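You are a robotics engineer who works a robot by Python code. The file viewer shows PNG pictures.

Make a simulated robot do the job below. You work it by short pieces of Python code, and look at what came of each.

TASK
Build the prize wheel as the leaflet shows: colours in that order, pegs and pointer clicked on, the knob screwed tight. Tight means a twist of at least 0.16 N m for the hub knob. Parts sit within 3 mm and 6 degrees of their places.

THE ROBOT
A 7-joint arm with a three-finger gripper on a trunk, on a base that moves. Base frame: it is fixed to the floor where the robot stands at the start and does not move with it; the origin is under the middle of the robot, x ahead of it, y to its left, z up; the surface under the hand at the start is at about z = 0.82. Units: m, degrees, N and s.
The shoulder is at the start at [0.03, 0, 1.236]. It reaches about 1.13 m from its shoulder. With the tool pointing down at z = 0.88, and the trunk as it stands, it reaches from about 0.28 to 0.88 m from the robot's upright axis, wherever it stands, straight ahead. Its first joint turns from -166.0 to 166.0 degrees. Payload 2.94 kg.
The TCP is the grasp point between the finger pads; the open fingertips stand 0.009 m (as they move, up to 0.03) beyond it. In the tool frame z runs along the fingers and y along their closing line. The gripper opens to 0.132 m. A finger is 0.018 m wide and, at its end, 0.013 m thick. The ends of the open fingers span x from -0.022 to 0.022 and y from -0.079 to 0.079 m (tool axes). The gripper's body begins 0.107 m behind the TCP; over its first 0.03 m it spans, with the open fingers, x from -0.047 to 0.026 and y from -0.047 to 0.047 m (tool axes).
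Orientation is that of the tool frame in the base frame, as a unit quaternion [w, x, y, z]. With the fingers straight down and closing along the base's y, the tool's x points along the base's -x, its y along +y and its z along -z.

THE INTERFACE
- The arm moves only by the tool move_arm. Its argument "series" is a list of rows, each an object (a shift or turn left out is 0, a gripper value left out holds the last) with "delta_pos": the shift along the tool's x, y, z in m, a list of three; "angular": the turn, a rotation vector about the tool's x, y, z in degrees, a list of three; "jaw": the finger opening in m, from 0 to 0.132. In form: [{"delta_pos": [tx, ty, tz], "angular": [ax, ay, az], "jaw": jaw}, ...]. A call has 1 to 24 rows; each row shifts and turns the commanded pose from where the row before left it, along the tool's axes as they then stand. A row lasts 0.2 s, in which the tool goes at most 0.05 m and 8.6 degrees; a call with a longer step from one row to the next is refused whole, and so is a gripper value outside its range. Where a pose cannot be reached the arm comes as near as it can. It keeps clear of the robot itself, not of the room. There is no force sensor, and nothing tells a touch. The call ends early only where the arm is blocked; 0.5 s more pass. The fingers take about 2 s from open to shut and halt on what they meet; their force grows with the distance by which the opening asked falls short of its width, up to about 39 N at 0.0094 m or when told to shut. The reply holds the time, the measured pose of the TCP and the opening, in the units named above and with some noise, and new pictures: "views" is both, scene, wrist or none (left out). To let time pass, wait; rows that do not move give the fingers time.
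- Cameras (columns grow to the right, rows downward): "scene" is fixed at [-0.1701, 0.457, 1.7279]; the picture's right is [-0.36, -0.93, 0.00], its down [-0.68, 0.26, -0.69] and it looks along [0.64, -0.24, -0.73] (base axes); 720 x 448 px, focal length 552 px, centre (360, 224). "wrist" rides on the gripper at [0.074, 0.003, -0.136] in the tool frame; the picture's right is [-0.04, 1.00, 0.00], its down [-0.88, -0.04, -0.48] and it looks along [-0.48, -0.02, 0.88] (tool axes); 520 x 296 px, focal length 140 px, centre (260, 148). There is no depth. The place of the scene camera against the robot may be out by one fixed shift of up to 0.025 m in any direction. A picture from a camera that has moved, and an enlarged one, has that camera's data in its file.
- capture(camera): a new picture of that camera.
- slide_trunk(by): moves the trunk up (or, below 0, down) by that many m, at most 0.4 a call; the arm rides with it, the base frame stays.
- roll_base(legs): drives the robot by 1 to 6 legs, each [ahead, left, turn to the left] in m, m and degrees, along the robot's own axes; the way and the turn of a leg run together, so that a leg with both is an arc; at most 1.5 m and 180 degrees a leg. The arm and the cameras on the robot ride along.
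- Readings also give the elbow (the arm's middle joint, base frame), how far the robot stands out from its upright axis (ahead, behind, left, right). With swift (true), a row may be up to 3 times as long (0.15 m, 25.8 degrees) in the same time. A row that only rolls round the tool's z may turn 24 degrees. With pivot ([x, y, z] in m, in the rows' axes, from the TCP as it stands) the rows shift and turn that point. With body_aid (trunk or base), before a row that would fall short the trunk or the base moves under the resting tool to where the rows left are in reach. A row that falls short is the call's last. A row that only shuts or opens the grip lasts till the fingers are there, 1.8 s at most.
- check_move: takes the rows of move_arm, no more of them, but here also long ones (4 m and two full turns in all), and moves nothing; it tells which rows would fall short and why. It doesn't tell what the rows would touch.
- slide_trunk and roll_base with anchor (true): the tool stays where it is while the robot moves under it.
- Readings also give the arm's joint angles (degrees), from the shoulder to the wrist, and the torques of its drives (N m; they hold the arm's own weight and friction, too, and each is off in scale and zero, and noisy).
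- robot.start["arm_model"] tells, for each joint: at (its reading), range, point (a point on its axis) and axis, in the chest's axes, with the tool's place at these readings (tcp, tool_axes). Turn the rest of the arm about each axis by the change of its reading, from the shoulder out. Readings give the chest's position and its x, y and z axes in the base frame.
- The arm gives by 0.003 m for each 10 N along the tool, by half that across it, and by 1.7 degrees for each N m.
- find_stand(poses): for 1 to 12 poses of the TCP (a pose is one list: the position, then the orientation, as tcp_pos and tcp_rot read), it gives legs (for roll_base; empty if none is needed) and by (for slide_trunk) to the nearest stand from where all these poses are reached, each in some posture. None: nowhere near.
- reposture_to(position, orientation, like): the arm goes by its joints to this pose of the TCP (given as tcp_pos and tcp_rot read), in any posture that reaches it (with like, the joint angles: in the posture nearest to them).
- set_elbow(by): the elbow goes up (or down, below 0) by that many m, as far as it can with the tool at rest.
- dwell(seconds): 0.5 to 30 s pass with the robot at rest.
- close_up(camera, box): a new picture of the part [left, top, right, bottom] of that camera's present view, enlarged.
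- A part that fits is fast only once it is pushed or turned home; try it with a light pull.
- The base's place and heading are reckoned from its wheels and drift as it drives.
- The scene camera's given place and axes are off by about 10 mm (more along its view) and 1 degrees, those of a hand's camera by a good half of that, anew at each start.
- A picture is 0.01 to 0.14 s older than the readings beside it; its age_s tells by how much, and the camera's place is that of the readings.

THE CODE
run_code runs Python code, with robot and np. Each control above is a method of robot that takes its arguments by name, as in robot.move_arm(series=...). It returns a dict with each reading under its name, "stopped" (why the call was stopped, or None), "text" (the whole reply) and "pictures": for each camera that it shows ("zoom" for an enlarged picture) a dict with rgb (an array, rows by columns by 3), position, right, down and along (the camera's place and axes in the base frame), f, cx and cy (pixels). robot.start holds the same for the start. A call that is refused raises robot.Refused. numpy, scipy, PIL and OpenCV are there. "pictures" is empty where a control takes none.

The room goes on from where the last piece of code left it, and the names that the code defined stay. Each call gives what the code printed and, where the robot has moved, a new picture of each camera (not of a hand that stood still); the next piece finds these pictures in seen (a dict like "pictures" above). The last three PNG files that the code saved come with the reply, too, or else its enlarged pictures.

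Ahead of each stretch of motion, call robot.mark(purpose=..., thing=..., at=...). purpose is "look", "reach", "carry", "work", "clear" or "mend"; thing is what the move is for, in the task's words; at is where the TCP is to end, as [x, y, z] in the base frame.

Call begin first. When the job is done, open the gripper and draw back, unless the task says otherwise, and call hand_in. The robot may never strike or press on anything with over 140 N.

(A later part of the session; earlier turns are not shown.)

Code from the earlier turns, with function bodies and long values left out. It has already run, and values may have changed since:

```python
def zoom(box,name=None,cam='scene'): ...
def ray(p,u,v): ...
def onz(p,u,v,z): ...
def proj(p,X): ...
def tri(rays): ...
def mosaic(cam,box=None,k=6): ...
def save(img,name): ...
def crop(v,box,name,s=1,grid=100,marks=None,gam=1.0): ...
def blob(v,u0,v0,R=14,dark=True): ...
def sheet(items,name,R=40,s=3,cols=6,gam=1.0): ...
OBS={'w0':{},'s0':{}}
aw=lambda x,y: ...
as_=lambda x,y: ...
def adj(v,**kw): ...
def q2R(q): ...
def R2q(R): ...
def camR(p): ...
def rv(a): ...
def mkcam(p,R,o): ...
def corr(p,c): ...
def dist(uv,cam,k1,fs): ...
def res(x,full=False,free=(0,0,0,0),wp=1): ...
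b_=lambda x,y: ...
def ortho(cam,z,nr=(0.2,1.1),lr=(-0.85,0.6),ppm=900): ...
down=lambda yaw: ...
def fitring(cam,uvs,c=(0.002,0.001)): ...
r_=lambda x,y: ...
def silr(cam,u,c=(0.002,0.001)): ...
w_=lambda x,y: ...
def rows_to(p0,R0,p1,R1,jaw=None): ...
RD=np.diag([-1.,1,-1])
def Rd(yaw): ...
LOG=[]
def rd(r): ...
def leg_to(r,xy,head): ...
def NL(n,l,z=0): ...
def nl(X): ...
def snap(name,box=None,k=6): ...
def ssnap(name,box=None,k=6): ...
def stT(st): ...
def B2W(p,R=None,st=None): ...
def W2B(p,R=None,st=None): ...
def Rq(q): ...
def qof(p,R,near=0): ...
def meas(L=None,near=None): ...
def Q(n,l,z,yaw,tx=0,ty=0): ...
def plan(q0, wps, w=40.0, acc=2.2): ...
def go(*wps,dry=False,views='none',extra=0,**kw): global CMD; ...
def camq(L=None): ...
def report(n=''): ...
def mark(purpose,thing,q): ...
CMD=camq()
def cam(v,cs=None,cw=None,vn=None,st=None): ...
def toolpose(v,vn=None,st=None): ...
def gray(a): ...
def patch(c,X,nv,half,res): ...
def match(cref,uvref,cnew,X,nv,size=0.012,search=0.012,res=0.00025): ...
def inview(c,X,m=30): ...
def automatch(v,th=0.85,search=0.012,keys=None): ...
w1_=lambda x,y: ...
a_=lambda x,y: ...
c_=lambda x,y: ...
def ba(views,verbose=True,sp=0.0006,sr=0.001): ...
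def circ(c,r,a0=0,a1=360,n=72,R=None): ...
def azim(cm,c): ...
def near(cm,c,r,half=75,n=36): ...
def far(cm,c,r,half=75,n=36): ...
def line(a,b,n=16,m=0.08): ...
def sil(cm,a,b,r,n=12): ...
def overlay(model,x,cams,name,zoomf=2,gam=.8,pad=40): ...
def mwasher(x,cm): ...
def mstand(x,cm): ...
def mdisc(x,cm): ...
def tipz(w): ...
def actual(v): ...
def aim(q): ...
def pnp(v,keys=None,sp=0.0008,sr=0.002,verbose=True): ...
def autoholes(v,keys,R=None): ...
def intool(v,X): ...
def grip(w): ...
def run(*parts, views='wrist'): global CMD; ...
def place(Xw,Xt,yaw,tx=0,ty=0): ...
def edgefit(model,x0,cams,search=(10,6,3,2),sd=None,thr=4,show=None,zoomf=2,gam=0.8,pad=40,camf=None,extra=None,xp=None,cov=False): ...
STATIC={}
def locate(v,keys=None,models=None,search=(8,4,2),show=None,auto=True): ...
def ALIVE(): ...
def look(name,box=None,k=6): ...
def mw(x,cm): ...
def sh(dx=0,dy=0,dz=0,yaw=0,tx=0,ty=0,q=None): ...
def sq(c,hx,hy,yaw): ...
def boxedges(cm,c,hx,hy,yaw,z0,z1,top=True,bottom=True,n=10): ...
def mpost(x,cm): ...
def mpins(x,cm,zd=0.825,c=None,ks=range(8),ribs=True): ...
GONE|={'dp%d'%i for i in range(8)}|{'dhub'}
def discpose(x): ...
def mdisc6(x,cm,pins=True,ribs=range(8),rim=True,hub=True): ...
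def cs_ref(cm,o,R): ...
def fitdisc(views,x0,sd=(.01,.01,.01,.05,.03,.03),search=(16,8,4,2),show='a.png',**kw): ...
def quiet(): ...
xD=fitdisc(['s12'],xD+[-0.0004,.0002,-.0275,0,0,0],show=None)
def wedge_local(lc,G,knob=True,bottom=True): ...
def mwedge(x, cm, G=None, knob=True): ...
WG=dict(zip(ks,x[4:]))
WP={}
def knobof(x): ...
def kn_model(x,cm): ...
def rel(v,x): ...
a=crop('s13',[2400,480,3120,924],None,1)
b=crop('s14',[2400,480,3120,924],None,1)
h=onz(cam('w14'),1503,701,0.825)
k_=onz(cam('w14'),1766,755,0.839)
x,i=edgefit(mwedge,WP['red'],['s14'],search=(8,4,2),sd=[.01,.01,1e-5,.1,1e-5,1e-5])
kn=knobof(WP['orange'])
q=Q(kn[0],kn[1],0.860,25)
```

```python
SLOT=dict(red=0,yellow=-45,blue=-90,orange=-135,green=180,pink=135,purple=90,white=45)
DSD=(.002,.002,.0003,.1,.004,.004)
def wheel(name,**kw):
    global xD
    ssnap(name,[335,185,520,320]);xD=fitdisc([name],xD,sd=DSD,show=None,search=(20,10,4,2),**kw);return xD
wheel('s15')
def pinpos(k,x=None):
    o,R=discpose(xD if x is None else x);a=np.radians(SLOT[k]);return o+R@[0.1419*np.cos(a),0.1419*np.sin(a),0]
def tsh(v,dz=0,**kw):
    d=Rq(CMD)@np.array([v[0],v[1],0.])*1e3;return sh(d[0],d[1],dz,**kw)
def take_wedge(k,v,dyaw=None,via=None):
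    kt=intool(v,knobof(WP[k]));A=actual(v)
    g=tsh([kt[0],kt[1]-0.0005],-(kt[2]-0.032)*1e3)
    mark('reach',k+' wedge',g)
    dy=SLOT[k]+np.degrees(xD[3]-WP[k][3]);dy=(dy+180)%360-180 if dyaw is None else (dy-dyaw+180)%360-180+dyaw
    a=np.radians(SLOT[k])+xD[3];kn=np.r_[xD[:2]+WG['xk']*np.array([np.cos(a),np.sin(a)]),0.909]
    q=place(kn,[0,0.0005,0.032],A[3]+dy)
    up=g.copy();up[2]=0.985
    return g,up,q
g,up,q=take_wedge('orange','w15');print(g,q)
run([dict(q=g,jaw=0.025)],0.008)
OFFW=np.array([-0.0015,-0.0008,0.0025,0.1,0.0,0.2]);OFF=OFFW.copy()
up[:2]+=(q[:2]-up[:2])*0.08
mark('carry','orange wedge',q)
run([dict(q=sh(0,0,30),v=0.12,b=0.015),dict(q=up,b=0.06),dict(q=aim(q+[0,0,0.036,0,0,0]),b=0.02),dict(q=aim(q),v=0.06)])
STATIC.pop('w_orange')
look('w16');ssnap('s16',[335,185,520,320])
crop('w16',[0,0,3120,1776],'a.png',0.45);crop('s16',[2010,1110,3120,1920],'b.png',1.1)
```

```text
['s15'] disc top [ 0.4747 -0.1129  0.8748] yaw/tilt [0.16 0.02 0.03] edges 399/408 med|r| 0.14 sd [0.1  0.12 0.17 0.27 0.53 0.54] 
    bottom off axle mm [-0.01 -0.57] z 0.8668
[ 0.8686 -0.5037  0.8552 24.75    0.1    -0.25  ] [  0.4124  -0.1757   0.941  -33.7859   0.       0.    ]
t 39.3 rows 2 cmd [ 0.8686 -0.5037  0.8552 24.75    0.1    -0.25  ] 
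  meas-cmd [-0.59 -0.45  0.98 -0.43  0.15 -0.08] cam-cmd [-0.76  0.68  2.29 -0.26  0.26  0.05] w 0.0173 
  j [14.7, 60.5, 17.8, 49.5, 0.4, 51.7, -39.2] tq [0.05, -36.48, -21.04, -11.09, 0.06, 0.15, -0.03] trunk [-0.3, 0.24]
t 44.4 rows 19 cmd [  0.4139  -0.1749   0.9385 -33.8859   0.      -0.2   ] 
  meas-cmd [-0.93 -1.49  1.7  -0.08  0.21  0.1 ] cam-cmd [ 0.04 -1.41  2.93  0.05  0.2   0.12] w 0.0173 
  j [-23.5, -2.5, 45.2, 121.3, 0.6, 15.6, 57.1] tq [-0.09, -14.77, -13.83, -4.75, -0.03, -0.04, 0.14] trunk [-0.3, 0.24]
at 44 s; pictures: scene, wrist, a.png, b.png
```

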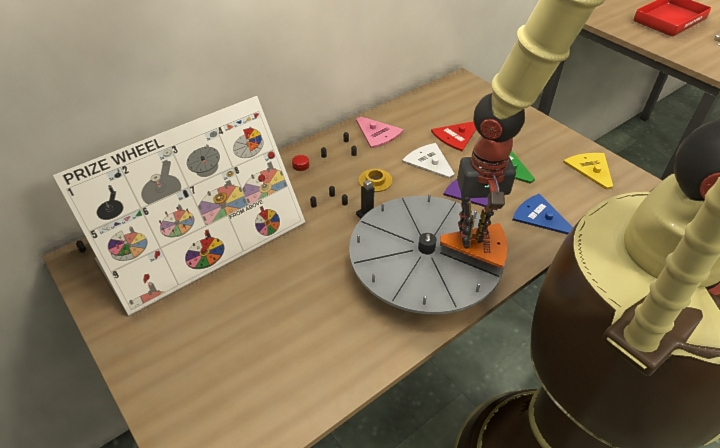

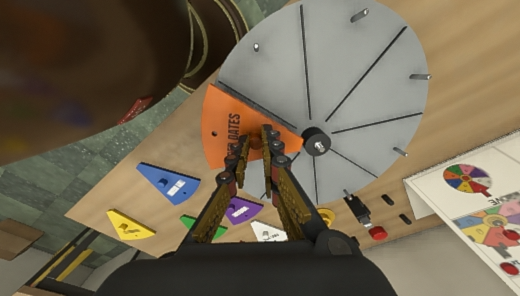

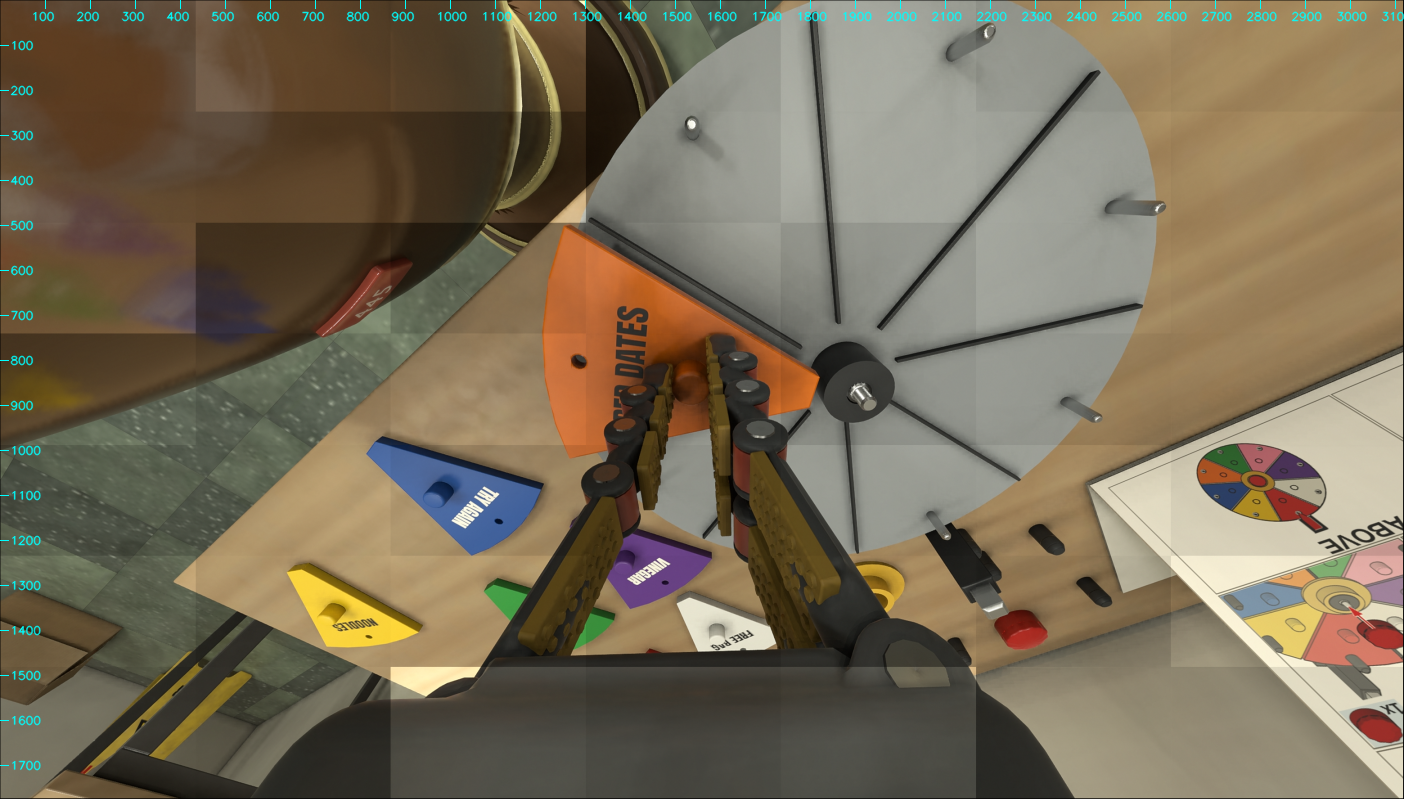

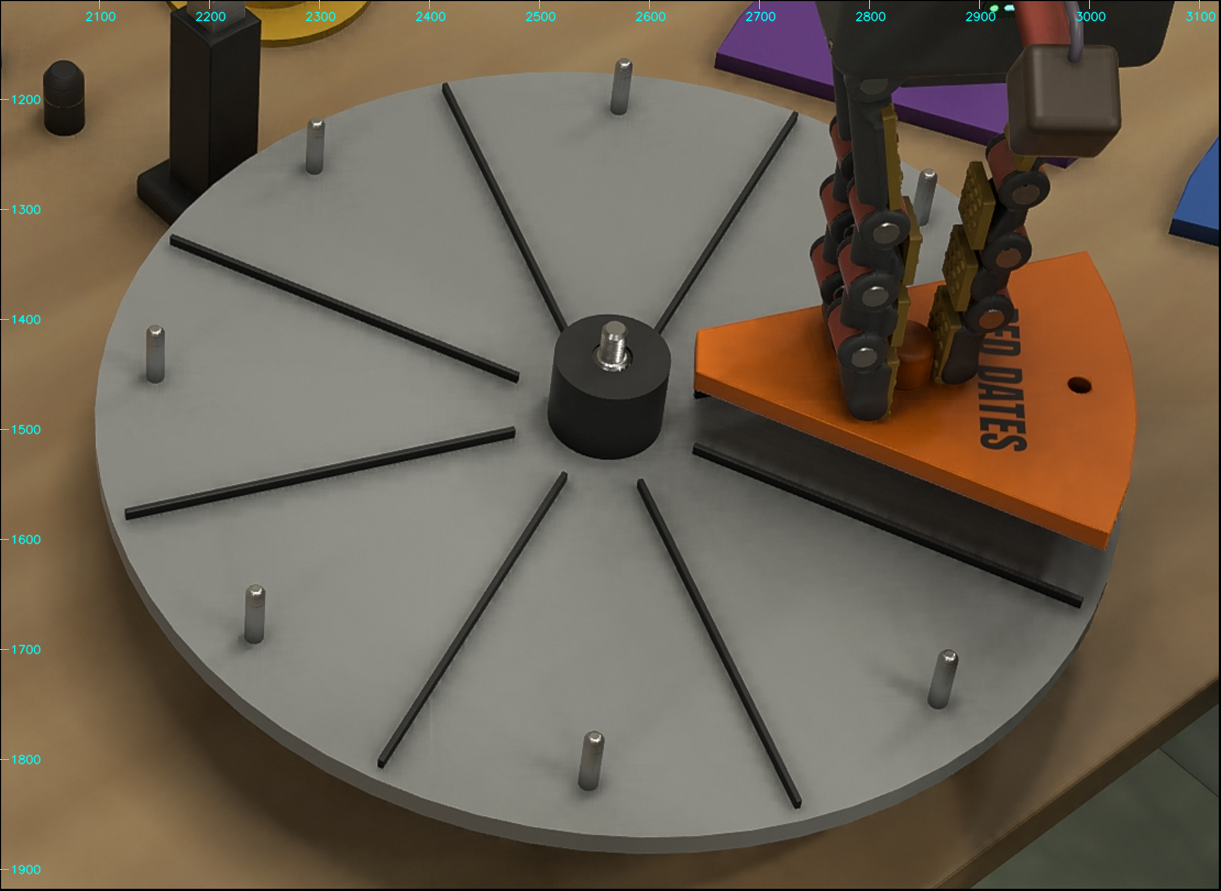

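```python
FREE=dict(ribs=range(8))
def disc_static(**kw): STATIC['disc']=lambda cm,x=xD.copy(),kw=kw:mdisc6(x,cm,**kw)
def wedge_err(k,x):
    Rw=rv([x[4],x[5],0])@rv([0,0,x[3]]);hb=x[:3]-Rw[:,2]*0.008;pp=pinpos(k)
    dyaw=(np.degrees(x[3]-xD[3])-SLOT[k]+180)%360-180
    return (hb-pp),dyaw
def check_wedge(k,w,s,kt=None,show='a.png',refit=True,**kw):
    global xD
    if refit: xD=fitdisc([s],xD,sd=DSD,show=None,search=(12,6,2),**kw)
    disc_static(**kw);A=locate(w,models=['disc']+[m for m in STATIC if m[:2]=='p_'],auto=False,search=(12,6,3,2))
    o,R=toolpose(w)
    if k not in HELD:
        a=np.radians(SLOT[k])+xD[3];x0=np.r_[o+R@[0,0.0005,0.032]+0.054*np.array([np.cos(a),np.sin(a),0]),a,0,0];S=(24,12,6,3,2)
    else:
        t,Rr=HELD[k];Rw=R@Rr;qq=qof(np.zeros(3),Rw@RD);x0=np.r_[o+R@t,np.radians(qq[3:])];S=(8,4,2)
    sd=[.003,.003,.002,.05,.02,.02]
    for vs in([w],[s],[w,s]):
        x,i=edgefit(mwedge,x0,vs,search=S,sd=sd,show=show if len(vs)==2 else None);e,dy=wedge_err(k,x)
        if len(vs)==1 and vs[0]==w: x0=x.copy();S=(6,3,2)
        print('  ',vs,'hole-pin mm',(e*1e3).round(2),'dyaw %.2f'%dy,'tilt',np.degrees(x[4:]).round(2),i)
    HELD[k]=rel(w,x);return x,e,dy
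HELD={}
x,e,dy=check_wedge('orange','w16','s16')
```

```text
['s16'] disc top [ 0.4747 -0.1129  0.8748] yaw/tilt [0.16 0.02 0.03] edges 352/408 med|r| 0.14 sd [0.12 0.13 0.19 0.27 0.62 0.58] 
    bottom off axle mm [ 0.01 -0.6 ] z 0.8668
w16 0 pts rms 0.00 edges 304/408 med|r| 0.20 sd [0.09 0.09 0.08 0.39 0.39 0.2 ] 
   corr [-0.1   0.53 -1.09] [ 0.05  -0.032 -0.029] actual-cmd [-0.   -0.79  1.84  0.02  0.25  0.09]
   ['w16'] hole-pin mm [-0.02  2.72 27.76] dyaw -0.38 tilt [-0.36  0.67] edges 88/134 med|r| 0.43
   ['s16'] hole-pin mm [-0.95  3.29 28.17] dyaw -0.22 tilt [0.08 0.23] edges 115/134 med|r| 0.18
   ['w16', 's16'] hole-pin mm [-0.22  2.46 27.24] dyaw -0.19 tilt [-0.14  0.04] edges 191/268 med|r| 0.41
at 44 s; pictures: a.png
```

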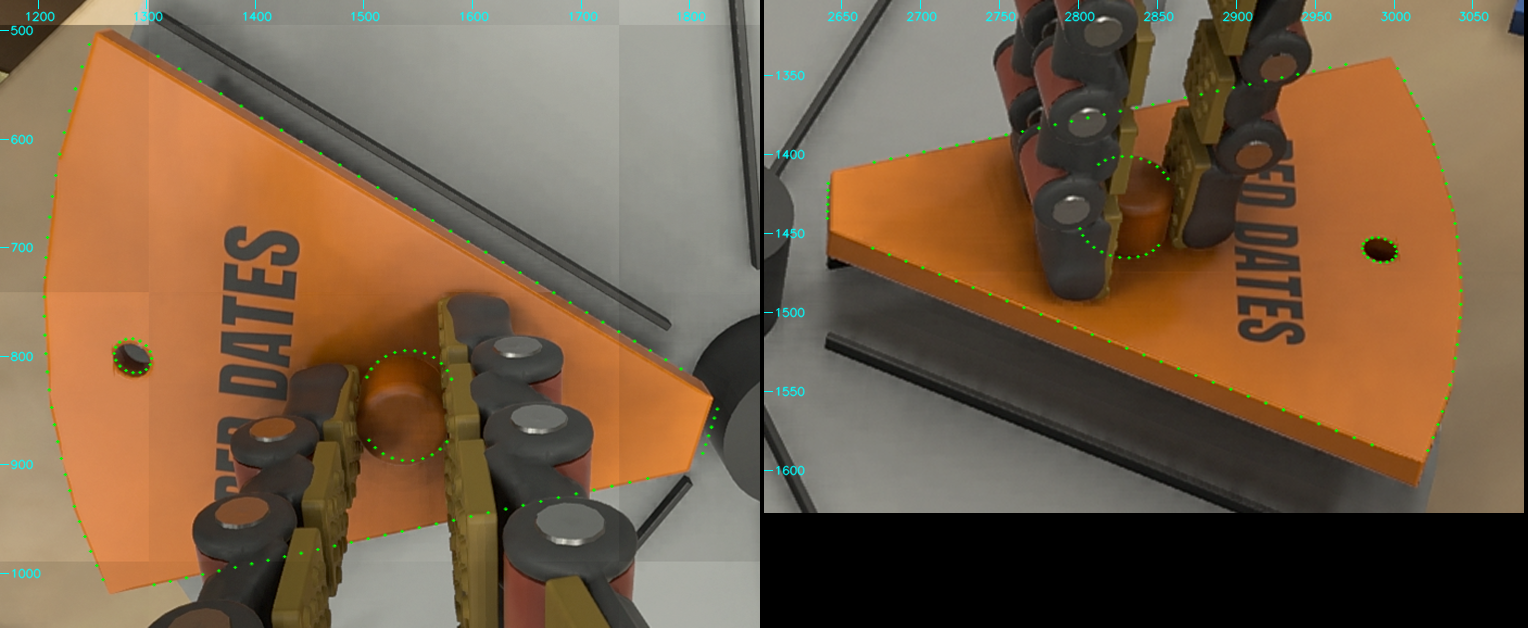

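```python
def wedge_local(lc,G,knob=True,th=0.008):
    h=np.pi/8;xa=G['g']/np.sin(h);Ro=G['Ro'];t=-xa*np.cos(h)+np.sqrt(Ro**2-(xa*np.sin(h))**2)
    co=np.array([xa+t*np.cos(h),t*np.sin(h),0]);ci=np.array([G['xi'],(G['xi']-xa)*np.tan(h),0]);m=np.array([1,-1,1]);am=np.degrees(np.arctan2(co[1],co[0]))-1.5
    c=lc['position'];dn=np.array([0,0,-th]);out=[]
    def side(pl,nv):
        v=((c-pl)*nv).sum(-1)>0
        out.append(pl+v[:,None]*dn if th else pl)
    side(line(ci,co,30),np.array([-np.sin(h),np.cos(h),0]));side(line(ci*m,co*m,30),np.array([-np.sin(h),-np.cos(h),0]));side(line(ci,ci*m,6,0.2),np.array([-1.,0,0]))
    for a0 in np.linspace(-am,am,6)[:-1]:
        a=np.radians(a0+am/5);side(circ([0,0,0],Ro,a0,a0+2*am/5*.85,6),np.array([np.cos(a),np.sin(a),0])) if False else None
        pl=circ([0,0,0],Ro,a0,a0+2*am/5*.85,6);v=(c-pl[3])@np.array([np.cos(a),np.sin(a),0])>0;out.append(pl+v*dn)
    out.append(circ([0.142,0,0],G['rh'],n=24))
    if knob:
        k=np.array([G['xk'],0,0]);out+=[near(lc,k,G['rk'],40,8)]
    return out
ks=['Ro','xi','g','xk','rk','rh']
x,i=edgefit(lambda x,cm:mwedge(np.r_[x[:4],0,0],cm,{**WG,**dict(zip(ks,x[4:]))}),np.r_[WP['white'][:4],[WG[k] for k in ks]],['s0','w1','w2','w3'],search=(6,4,2),sd=[1e-3,1e-3,1e-4,.1]+[.01]*6)
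print(x[:4],dict(zip(ks,x[4:].round(5))),i);WG.update(dict(zip(ks,x[4:])))
HELD={}
x,e,dy=check_wedge('orange','w16','s16');print(HELD, intool('w16',knobof(x)))
```

```text
[ 0.7622 -0.3657  0.8249 -0.0035] {'Ro': np.float64(0.1586), 'xi': np.float64(0.02612), 'g': np.float64(0.00217), 'xk': np.float64(0.08814), 'rk': np.float64(0.00901), 'rh': np.float64(0.00355)} edges 431/512 med|r| 0.24
['s16'] disc top [ 0.4747 -0.1129  0.8748] yaw/tilt [0.16 0.02 0.03] edges 352/408 med|r| 0.14 sd [0.12 0.13 0.19 0.27 0.62 0.58] 
    bottom off axle mm [ 0.02 -0.61] z 0.8668
w16 0 pts rms 0.00 edges 305/408 med|r| 0.20 sd [0.09 0.09 0.08 0.39 0.39 0.2 ] 
   corr [-0.09  0.52 -1.11] [ 0.05  -0.033 -0.029] actual-cmd [ 0.01 -0.8   1.82  0.02  0.25  0.09]
   ['w16'] hole-pin mm [ 0.6   0.78 25.54] dyaw -0.25 tilt [0.06 0.37] edges 112/128 med|r| 0.22
   ['s16'] hole-pin mm [ 0.59  0.74 25.31] dyaw -0.24 tilt [-0.03  0.08] edges 117/128 med|r| 0.19
   ['w16', 's16'] hole-pin mm [ 0.62  0.69 25.3 ] dyaw -0.19 tilt [-0.02  0.08] edges 227/256 med|r| 0.21
{'orange': (array([ 0.0113, -0.0525,  0.032 ]), array([[ 0.1937, -0.9811, -0.0002],
       [-0.9811, -0.1937,  0.0059],
       [-0.0058, -0.0009, -1.    ]]))} [0.0009 0.0003 0.0322]
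at 44 s; pictures: a.png
```

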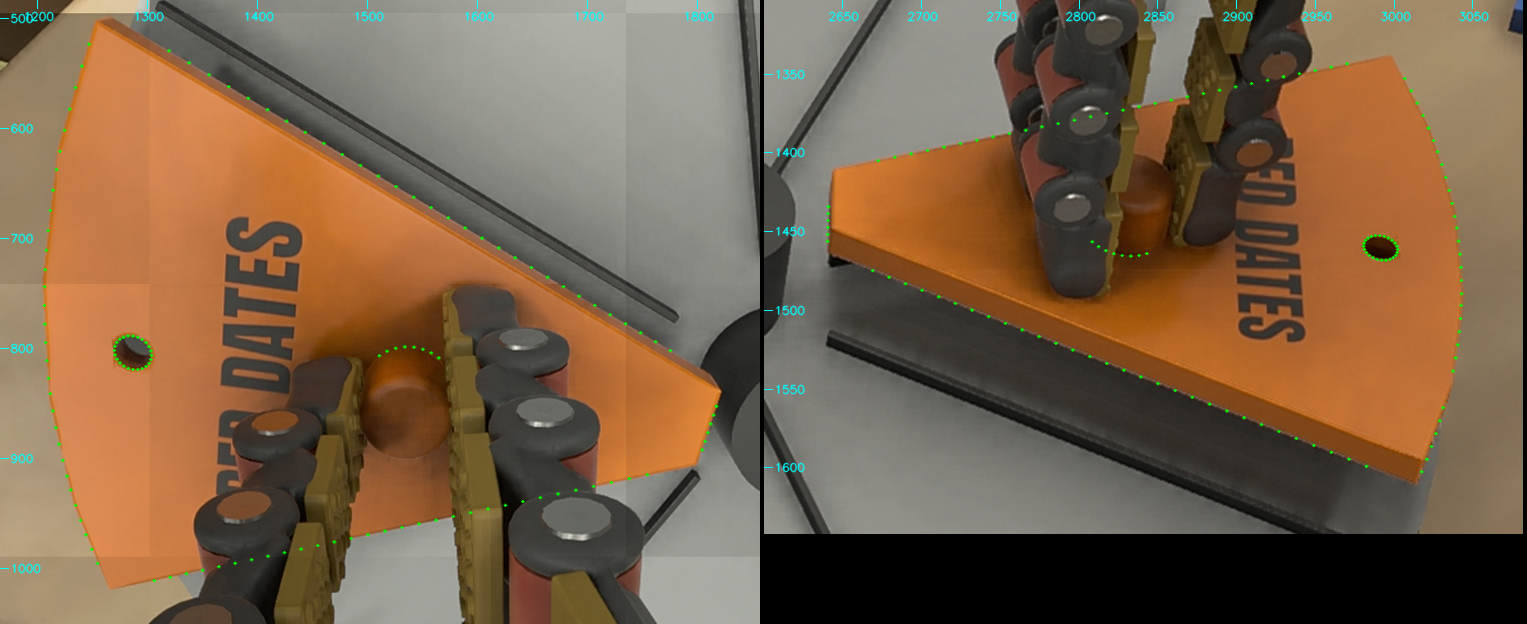

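```python
def corr_wedge(x,e,dy,dz):
    # new command that brings the hole onto the pin and the yaw into line
    q=CMD.copy();A=actual(LASTW);h=x[:3]-A[:3];h2=rv([0,0,-np.radians(dy)])@h
    q[:2]+=-e[:2]+(h-h2)[:2];q[3]-=dy;q[2]+=dz/1e3;return q
LASTW='w16'
q=corr_wedge(x,e,dy,-10)
mark('carry','orange wedge',q)
run([dict(q=sh(0,0,8.5,q=q),v=0.02,b=0.001),dict(q=q,v=0.025)])
ssnap('s17',[335,185,520,320])
def scheck(k,s,x0,**kw):
    global xD
    xD=fitdisc([s],xD,sd=DSD,show=None,search=(12,6,2),**kw)
    x,i=edgefit(mwedge,x0,[s],search=(10,6,3,2),sd=[.002,.002,.002,.03,.03,.03],show='a.png');e,dy=wedge_err(k,x)
    print('  hole-pin mm',(e*1e3).round(2),'dyaw %.2f'%dy,'tilt',np.degrees(x[4:]).round(2),i);return x,e,dy
x,e,dy=scheck('orange','s17',x+np.r_[-e[:2],-0.010,0,0,0])
```

```text
t 45.5 rows 3 cmd [  0.4131  -0.1754   0.9285 -33.6926   0.      -0.2   ] 
  meas-cmd [ 0.96 -2.64  0.4  -0.27  0.21  0.1 ] cam-cmd [ 0.38 -2.23  1.34 -0.18  0.32 -0.06] w 0.0173 
  j [-23.3, -1.6, 46.2, 120.8, 0.8, 14.0, 56.7] tq [-0.56, -14.36, -12.62, -3.18, -0.02, 0.33, 0.06] trunk [-0.3, 0.24]
['s17'] disc top [ 0.4746 -0.1129  0.8748] yaw/tilt [0.41 0.01 0.03] edges 357/408 med|r| 0.14 sd [0.12 0.13 0.19 0.27 0.62 0.59] 
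    bottom off axle mm [-0.11 -0.56] z 0.8668
  hole-pin mm [-0.59 -0.22 15.7 ] dyaw -0.56 tilt [0.1  0.05] edges 112/128 med|r| 0.11
at 46 s; pictures: scene, wrist, a.png
```

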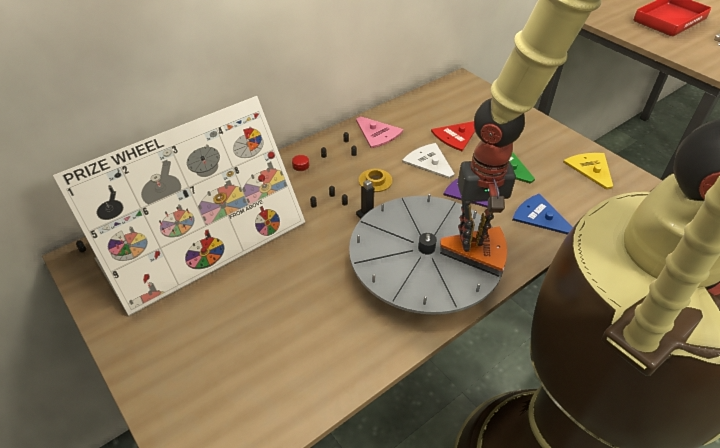

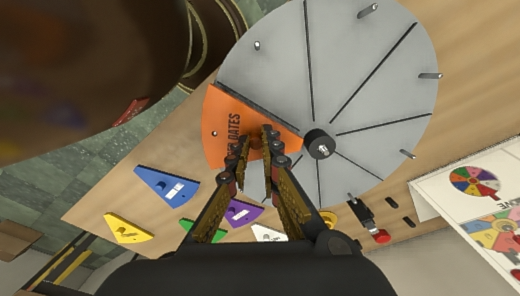

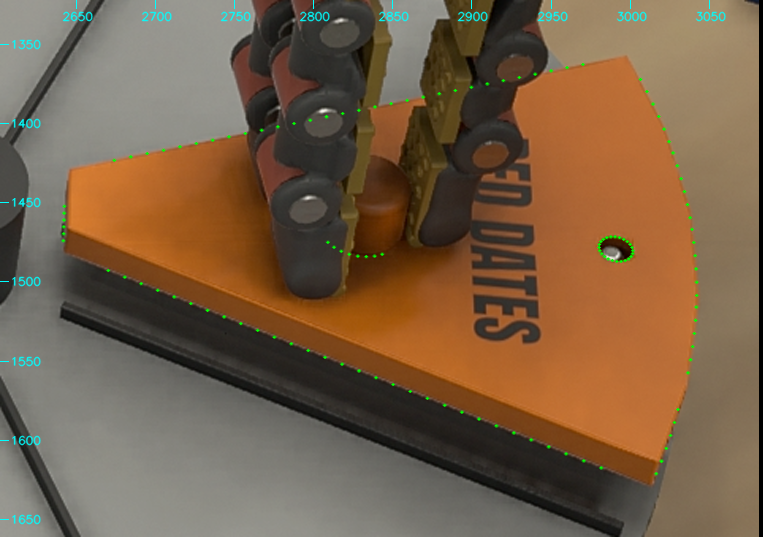

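```python
def corr2(x,e,dy,dz):
    q=CMD.copy();h=0.054*np.array([np.cos(x[3]),np.sin(x[3]),0]);h2=rv([0,0,-np.radians(dy)])@h
    q[:2]+=-e[:2]+(h-h2)[:2];q[3]-=dy;q[2]+=dz/1e3;return q
q=corr2(x,e,dy,-e[2]*1e3-0.6)
mark('carry','orange wedge',q)
run([dict(q=sh(0,0,12,q=q),v=0.025,b=0.002),dict(q=q,v=0.025)])
ssnap('s18',[335,185,520,320])
x,e,dy=scheck('orange','s18',x+np.r_[-e,0,0,0])
```

```text
t 46.6 rows 4 cmd [  0.4133  -0.1749   0.9122 -33.1304   0.      -0.2   ] 
  meas-cmd [-0.4  -1.2   3.   -0.38  0.16 -0.  ] cam-cmd [-0.89 -2.5   2.5  -0.26  0.18  0.07] w 0.0173 
  j [-23.5, 0.2, 47.6, 119.7, 0.5, 12.0, 56.6] tq [-0.32, -13.9, -13.57, -4.07, 0.08, 0.18, -0.09] trunk [-0.3, 0.24]
['s18'] disc top [ 0.4746 -0.1128  0.8748] yaw/tilt [ 0.38  0.1  -0.  ] edges 374/408 med|r| 0.14 sd [0.11 0.12 0.18 0.27 0.6  0.56] 
    bottom off axle mm [-0.12 -0.5 ] z 0.8668
  hole-pin mm [-0.51 -0.8  -1.06] dyaw 0.45 tilt [-2.55 -1.68] edges 75/128 med|r| 0.40
at 47 s; pictures: scene, wrist, a.png
```

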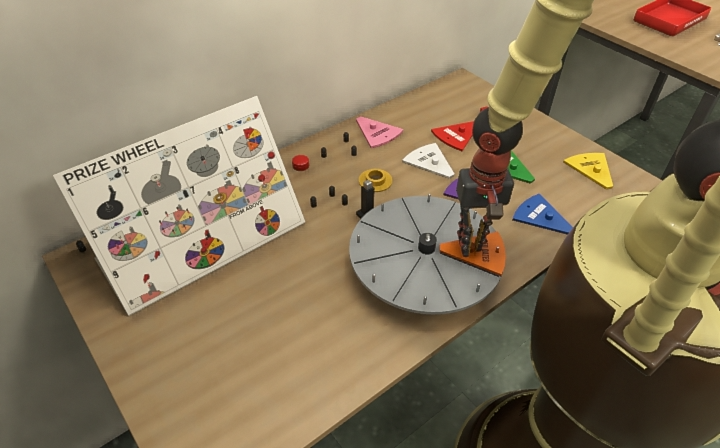

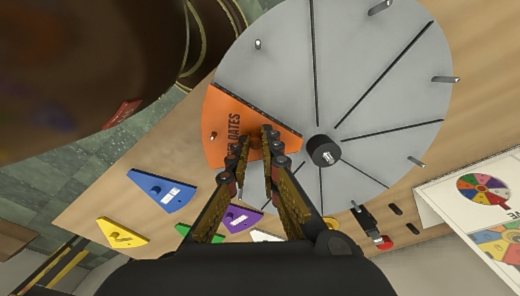

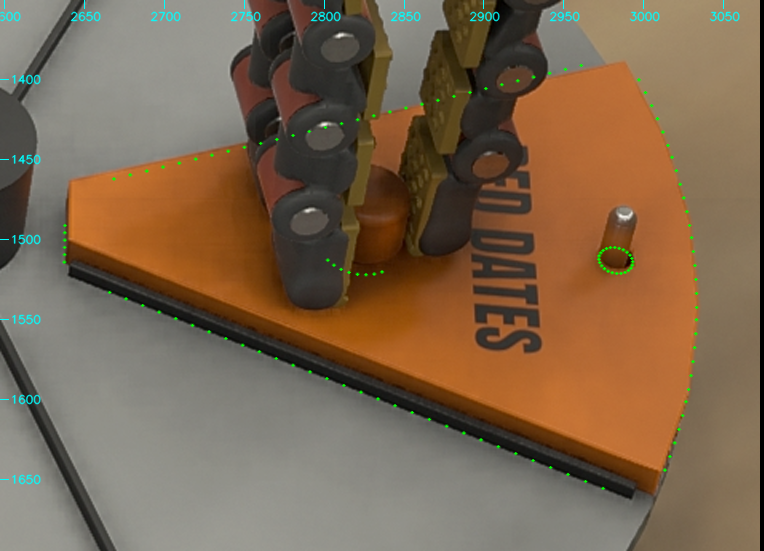

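```python
def mtop(x,cm):
    R=rv([x[4],x[5],0])@rv([0,0,x[3]]);o=np.array(x[:3])-R@[0.142,0,0];lc=dict(position=R.T@(cm['position']-o))
    return [p_@R.T+o for p_ in wedge_local(lc,WG,True,0)]
def seated(k,vs,show='a.png'):
    x0=np.r_[pinpos(k)+[0,0,0.008],np.radians(SLOT[k])+xD[3],0,0]
    x,i=edgefit(mtop,x0,vs,search=(4,3,2),sd=[.0005,.0005,.003,.01,.03,.03],show=show,thr=2.5);e,dy=wedge_err(k,x)
    print('  ',k,'seated? hole-pin mm',(e*1e3).round(2),'dyaw %.2f'%dy,'tilt',np.degrees(x[4:]).round(2),i);return x
x=seated('orange',['s18'])
```

```text
orange seated? hole-pin mm [-0.61 -0.35  0.1 ] dyaw 0.13 tilt [-0.3  -0.18] edges 108/128 med|r| 0.27
at 47 s; pictures: a.png
```

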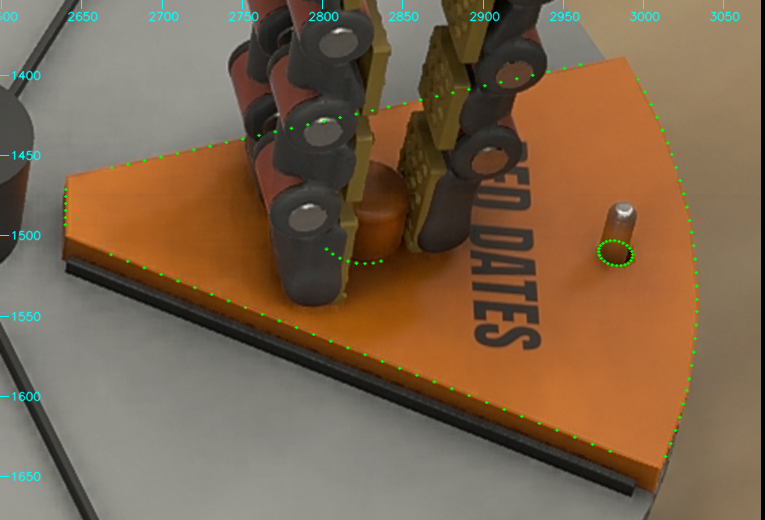

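```python
OFFT=np.array([-0.0012,-0.0003,0.002,0.1,0.0,0.18])
def to_wedge(k,yaw,prev,name,zc=0.955,mid=None):
    global OFF
    mark('clear',prev,sh(0,0,40))
    run(0.033)
    OFF=OFFT.copy();kn=knobof(WP[k]);q=Q(kn[0],kn[1],0.860,yaw)
    mark('reach',k+' wedge',q)
    up=CMD.copy();up[2]=zc+0.01
    t=aim(q+[0,0,0,0,0,0]);t[2]=min(zc,0.93) if mid is None else mid
    run([dict(q=up,v=0.12,b=0.025),dict(q=t,b=0.035),dict(q=aim(q),v=0.08)])
    look(name,[110,0,440,230]);return refind(k,name)
def refind(k,name):
    A=locate(name,models=['w_'+k],auto=False,search=(16,8,4,2),show='a.png')
    print('knob base in tool',intool(name,knobof(WP[k])));return A
A=to_wedge('blue',45,'orange wedge','w19',mid=0.95)
wheel('s19');x=seated('orange',['s19'],show=None)
```

```text
t 47.7 rows 1 cmd [  0.4133  -0.1749   0.9122 -33.1304   0.      -0.2   ] 
  meas-cmd [-0.88 -2.41  1.5  -0.38  0.05  0.05] cam-cmd [-0.57 -2.13  3.17 -0.23  0.11 -0.04] w 0.0329 
  j [-23.5, 0.3, 47.6, 119.7, 0.1, 12.2, 57.0] tq [-0.7, -14.39, -14.29, -4.86, 0.12, -0.3, -0.09] trunk [-0.3, 0.24]
t 52.5 rows 19 cmd [ 0.4023 -0.4346  0.858  44.9     0.     -0.18  ] 
  meas-cmd [ 1.81 -1.47  0.1  -0.21 -0.08  0.04] cam-cmd [ 0.82 -0.42 -0.11 -0.13  0.04  0.12] w 0.0329 
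  j [23.8, 6.7, 52.7, 116.1, 1.7, 4.2, -70.1] tq [-0.52, -16.04, -13.28, -1.31, 0.04, 0.05, 0.08] trunk [-0.3, 0.24]
w19 0 pts rms 0.00 edges 92/128 med|r| 0.29 sd [0.22 0.2  0.19 1.1  1.13 0.73] 
   corr [-0.48 -0.93  0.35] [-0.004 -0.028  0.037] actual-cmd [ 0.38 -1.32  0.26 -0.09  0.03  0.1 ]
knob base in tool [0.0004 0.0019 0.0334]
['s19'] disc top [ 0.4751 -0.1123  0.8748] yaw/tilt [0.33 0.02 0.02] edges 384/408 med|r| 0.15 sd [0.11 0.12 0.17 0.27 0.57 0.56] 
    bottom off axle mm [ 0.36 -0.  ] z 0.8668
   orange seated? hole-pin mm [ 0.42  0.44 -0.58] dyaw 0.10 tilt [-0.29 -0.26] edges 122/128 med|r| 0.21
at 53 s; pictures: scene, wrist, a.png
```

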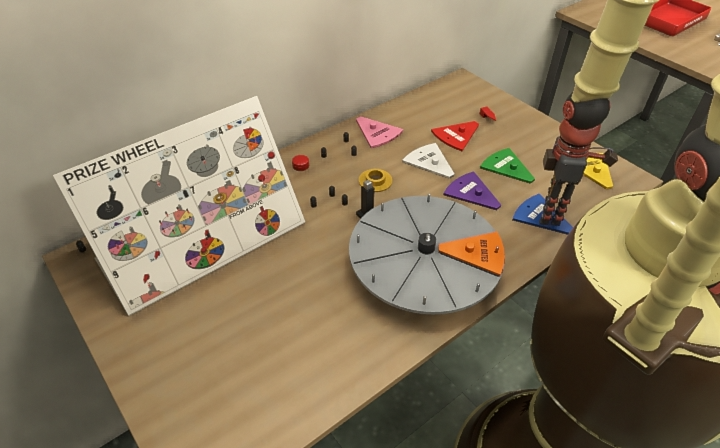

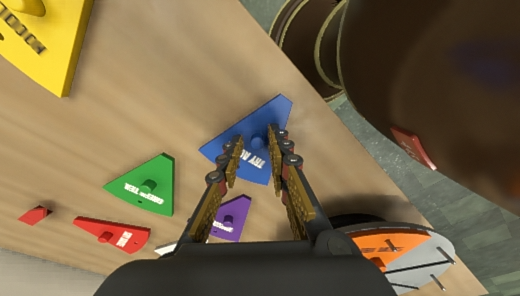

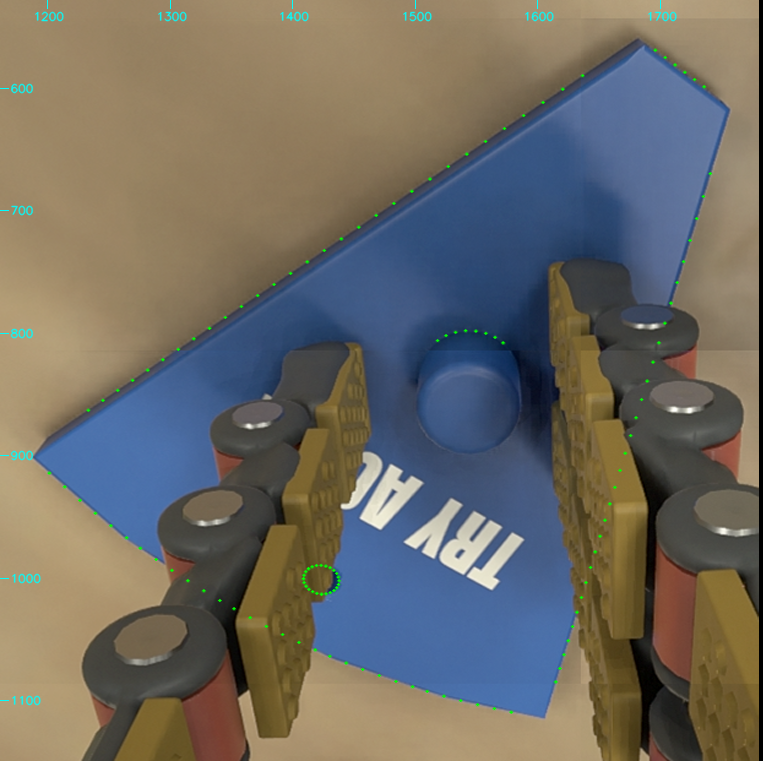

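```python
OFFW=np.array([-0.0003,-0.0012,0.002,-0.05,0.1,0.1])
def carry_wedge(k,v,n,dyaw=None,via=None,upf=0.08):
    global OFF
    g,up,q=take_wedge(k,v,dyaw)
    run([dict(q=g,jaw=0.025)],0.008)
    if not 0.0145<LOG[-1]['width']<0.0195: print('odd width');return
    OFF=OFFW.copy();up[:2]+=(q[:2]-up[:2])*upf;up[3]+=(q[3]-up[3])*upf
    mark('carry',k+' wedge',q)
    w=[dict(q=sh(0,0,30),v=0.12,b=0.015),dict(q=up,b=0.05)]
    if via is not None: w+=via(up,q)
    run(w+[dict(q=aim(q+[0,0,0.036,0,0,0]),b=0.015),dict(q=aim(q),v=0.06)])
    STATIC.pop('w_'+k);GONE.add(k)
    look('w%d'%n,[60,0,470,240]);ssnap('s%d'%n,[335,170,520,320])
    return check_wedge(k,'w%d'%n,'s%d'%n,ribs=FREERIBS(k))
PLACED=['orange']
def FREERIBS(k=None):
    occ={(SLOT[c]//45)%8 for c in PLACED+([k] if k else [])}
    return [r for r in range(8) if r not in occ and (r+1)%8 not in occ]
print(FREERIBS('blue'))
x,e,dy=carry_wedge('blue','w19',20)
```

```text
[0, 1, 2, 3, 7]
t 53.6 rows 2 cmd [ 0.401  -0.4339  0.8566 44.9     0.     -0.18  ] 
  meas-cmd [-0.04 -2.08  0.6  -0.21 -0.08  0.04] cam-cmd [ 0.29 -1.17  2.44 -0.17  0.05  0.18] w 0.0165 
  j [23.8, 6.8, 52.7, 116.2, 1.2, 4.0, -69.5] tq [0.36, -16.18, -13.23, -1.5, -0.13, 0.11, 0.03] trunk [-0.3, 0.24]
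t 58.5 rows 19 cmd [  0.4755  -0.1995   0.939  -53.0316  -0.1     -0.1   ] 
  meas-cmd [-0.36 -0.82  1.8  -0.27  0.03  0.01] cam-cmd [-0.42 -2.5   1.44 -0.17  0.06 -0.04] w 0.0165 
  j [-16.5, 2.8, 42.5, 115.4, -0.2, 18.9, 70.2] tq [0.56, -17.74, -15.2, -5.82, 0.04, 0.0, -0.02] trunk [-0.3, 0.24]
['s20'] disc top [ 0.475  -0.1123  0.8748] yaw/tilt [ 0.32  0.06 -0.01] edges 315/348 med|r| 0.15 sd [0.11 0.12 0.18 0.3  0.73 0.63] 
    bottom off axle mm [0.34 0.02] z 0.8668
w20 0 pts rms 0.00 edges 188/348 med|r| 0.17 sd [0.1  0.11 0.08 0.52 0.46 0.22] 
   corr [-0.26  1.61  0.8 ] [ 0.044  0.001 -0.018] actual-cmd [-0.7  -0.8   2.2  -0.19  0.11 -0.04]
   ['w20'] hole-pin mm [ 0.4   0.54 26.  ] dyaw 1.24 tilt [ 0.62 -0.43] edges 78/128 med|r| 0.29
   ['s20'] hole-pin mm [ 0.3   1.08 26.36] dyaw 1.35 tilt [ 0.1  -0.05] edges 109/128 med|r| 0.42
   ['w20', 's20'] hole-pin mm [ 0.45  0.59 25.9 ] dyaw 1.19 tilt [ 0.22 -0.08] edges 181/256 med|r| 0.37
at 59 s; pictures: scene, wrist, a.png
```

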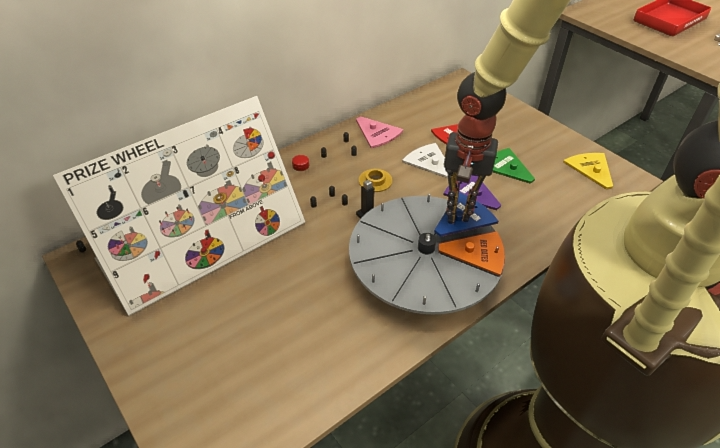

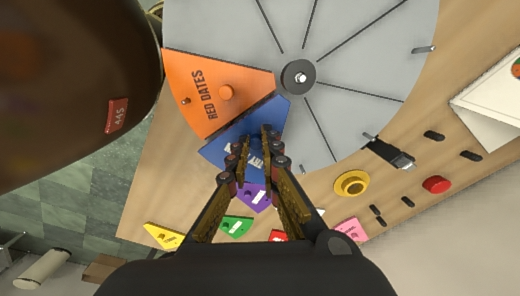

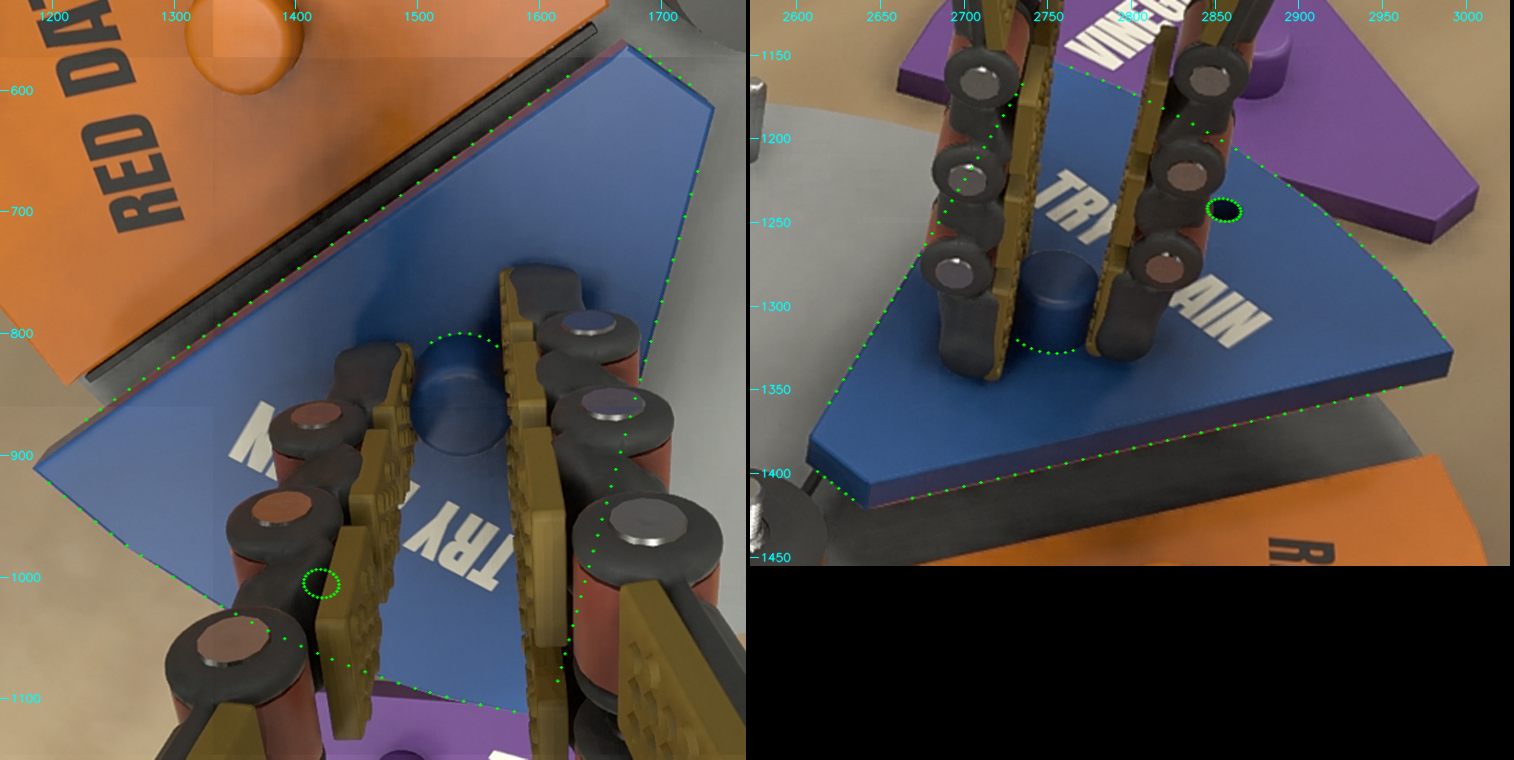

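```python
def insert_wedge(k,x,e,dy,n):
    q=corr2(x,e,dy,-(e[2]*1e3-15.5))
    mark('carry',k+' wedge',q)
    run([dict(q=sh(0,0,(e[2]*1e3-15.5)-1.5,q=q),v=0.02,b=0.001),dict(q=q,v=0.025)])
    ssnap('s%da'%n,[335,175,520,320])
    x0=x.copy();x0[:3]-=e-[0,0,0.0155];x0[3]-=np.radians(dy)
    x,e,dy=scheck(k,'s%da'%n,x0,ribs=FREERIBS(k))
    if np.hypot(*e[:2])>0.0012 or e[2]>0.0178 or np.abs(np.degrees(x[4:])).max()>1.5 or abs(dy)>1.5: print('NOT going on');return x,e,dy
    return seat_wedge(k,x,e,dy,n)
def seat_wedge(k,x,e,dy,n):
    global xD
    q=corr2(x,e,dy,-e[2]*1e3-0.6)
    mark('carry',k+' wedge',q)
    run([dict(q=sh(0,0,12,q=q),v=0.025,b=0.002),dict(q=q,v=0.025)])
    ssnap('s%db'%n,[335,175,520,320])
    xD=fitdisc(['s%db'%n],xD,sd=DSD,show=None,search=(12,6,2),ribs=FREERIBS(k))
    x=seated(k,['s%db'%n],show='b.png');return (x,)+wedge_err(k,x)
x,e,dy=insert_wedge('blue',x,e,dy,21)
```

```text
t 59.4 rows 3 cmd [  0.4761  -0.2001   0.9286 -54.2239  -0.1     -0.1   ] 
  meas-cmd [-0.78 -0.13  1.6  -0.17 -0.09  0.23] cam-cmd [ 0.38 -0.48  1.37 -0.   -0.05  0.08] w 0.0165 
  j [-16.6, 4.2, 43.2, 114.6, -0.4, 17.9, 71.4] tq [-0.61, -18.19, -15.05, -5.33, -0.12, -0.09, 0.07] trunk [-0.3, 0.24]
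['s21a'] disc top [ 0.4751 -0.1123  0.8747] yaw/tilt [0.22 0.05 0.  ] edges 310/348 med|r| 0.14 sd [0.11 0.12 0.18 0.31 0.75 0.64] 
    bottom off axle mm [ 0.37 -0.02] z 0.8667
  hole-pin mm [-0.87  2.16 16.47] dyaw 0.63 tilt [ 0.36 -0.44] edges 96/128 med|r| 0.28
NOT going on
at 59 s; pictures: scene, wrist, a.png
```

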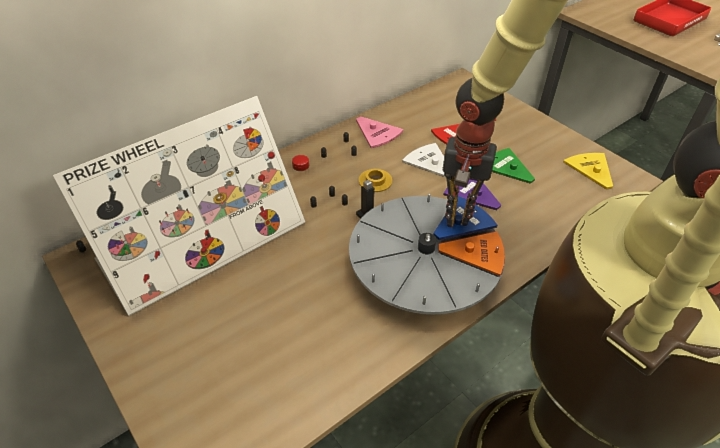

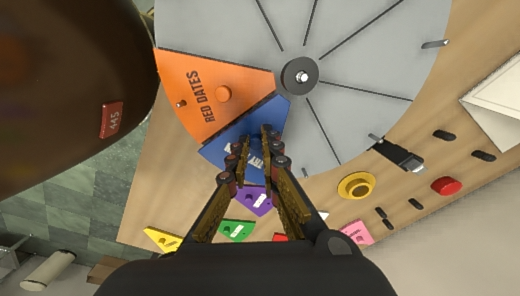

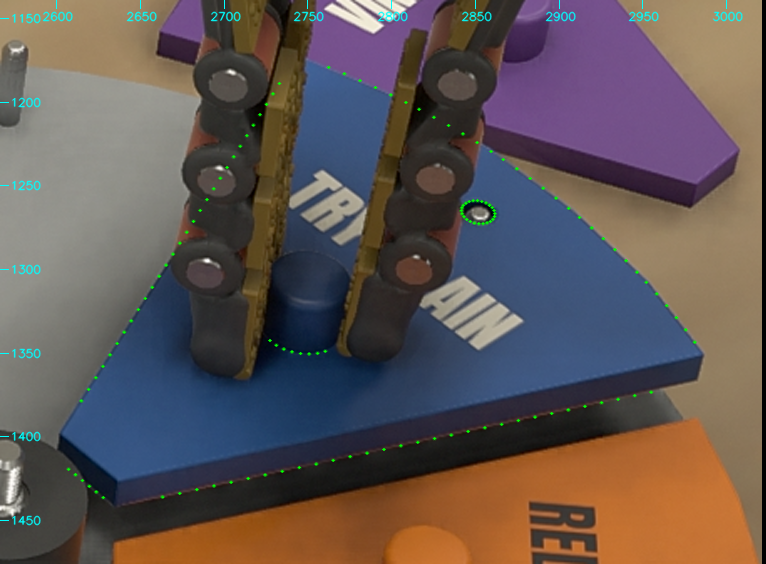

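```python
def mboth(x,cm): return mtop(x,cm) if cm['f']>2000 else mwedge(x,cm)
def check_wedge(k,w,s,show='a.png',refit=True,**kw):
    global xD
    if refit: xD=fitdisc([s],xD,sd=DSD,show=None,search=(12,6,2),**kw)
    disc_static(**kw);A=locate(w,models=['disc']+[m for m in STATIC if m[:2]=='p_'],auto=False,search=(12,6,3,2))
    o,R=toolpose(w);sd=[.003,.003,.001,.05,.006,.006]
    if k not in HELD:
        a=np.radians(SLOT[k])+xD[3];x0=np.r_[o+R@[0,0.0005,0.032]+0.054*np.array([np.cos(a),np.sin(a),0]),a,0,0];S=(24,12,6,3,2)
    else:
        t,Rr=HELD[k];Rw=R@Rr;qq=qof(np.zeros(3),Rw@RD);x0=np.r_[o+R@t,np.radians(qq[3:])];S=(4,2)
        e,dy=wedge_err(k,x0);print('   by grip: hole-pin mm',(e*1e3).round(2),'dyaw %.2f'%dy)
    for vs in([w],[w,s]):
        x,i=edgefit(mboth,x0,vs,search=S,sd=sd,show=show if len(vs)==2 else None,thr=2.5);e,dy=wedge_err(k,x)
        x0=x.copy();S=(5,3,2);sd=[.003,.003,.002,.05,.02,.02]
        print('  ',vs,'hole-pin mm',(e*1e3).round(2),'dyaw %.2f'%dy,'tilt',np.degrees(x[4:]).round(2),i)
    HELD[k]=rel(w,x);return x,e,dy
look('w21',[60,0,470,240])
x,e,dy=check_wedge('blue','w21','s21a',ribs=FREERIBS('blue'))
```

```text
['s21a'] disc top [ 0.4751 -0.1123  0.8747] yaw/tilt [0.22 0.05 0.  ] edges 311/348 med|r| 0.14 sd [0.11 0.12 0.18 0.31 0.75 0.64] 
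    bottom off axle mm [ 0.37 -0.03] z 0.8667
w21 0 pts rms 0.00 edges 178/348 med|r| 0.20 sd [0.09 0.11 0.07 0.52 0.44 0.21] 
   corr [-1.02  0.13  0.03] [ 0.025  0.071 -0.021] actual-cmd [-0.83 -0.31  1.33 -0.02 -0.02  0.15]
   by grip: hole-pin mm [ 0.12  0.45 14.71] dyaw 0.26
   ['w21'] hole-pin mm [ 0.04  0.32 14.57] dyaw 0.22 tilt [0.35 0.05] edges 89/128 med|r| 0.32
   ['w21', 's21a'] hole-pin mm [ 0.1   0.34 14.55] dyaw 0.18 tilt [-0.07 -0.  ] edges 189/256 med|r| 0.35
at 59 s; pictures: a.png
```

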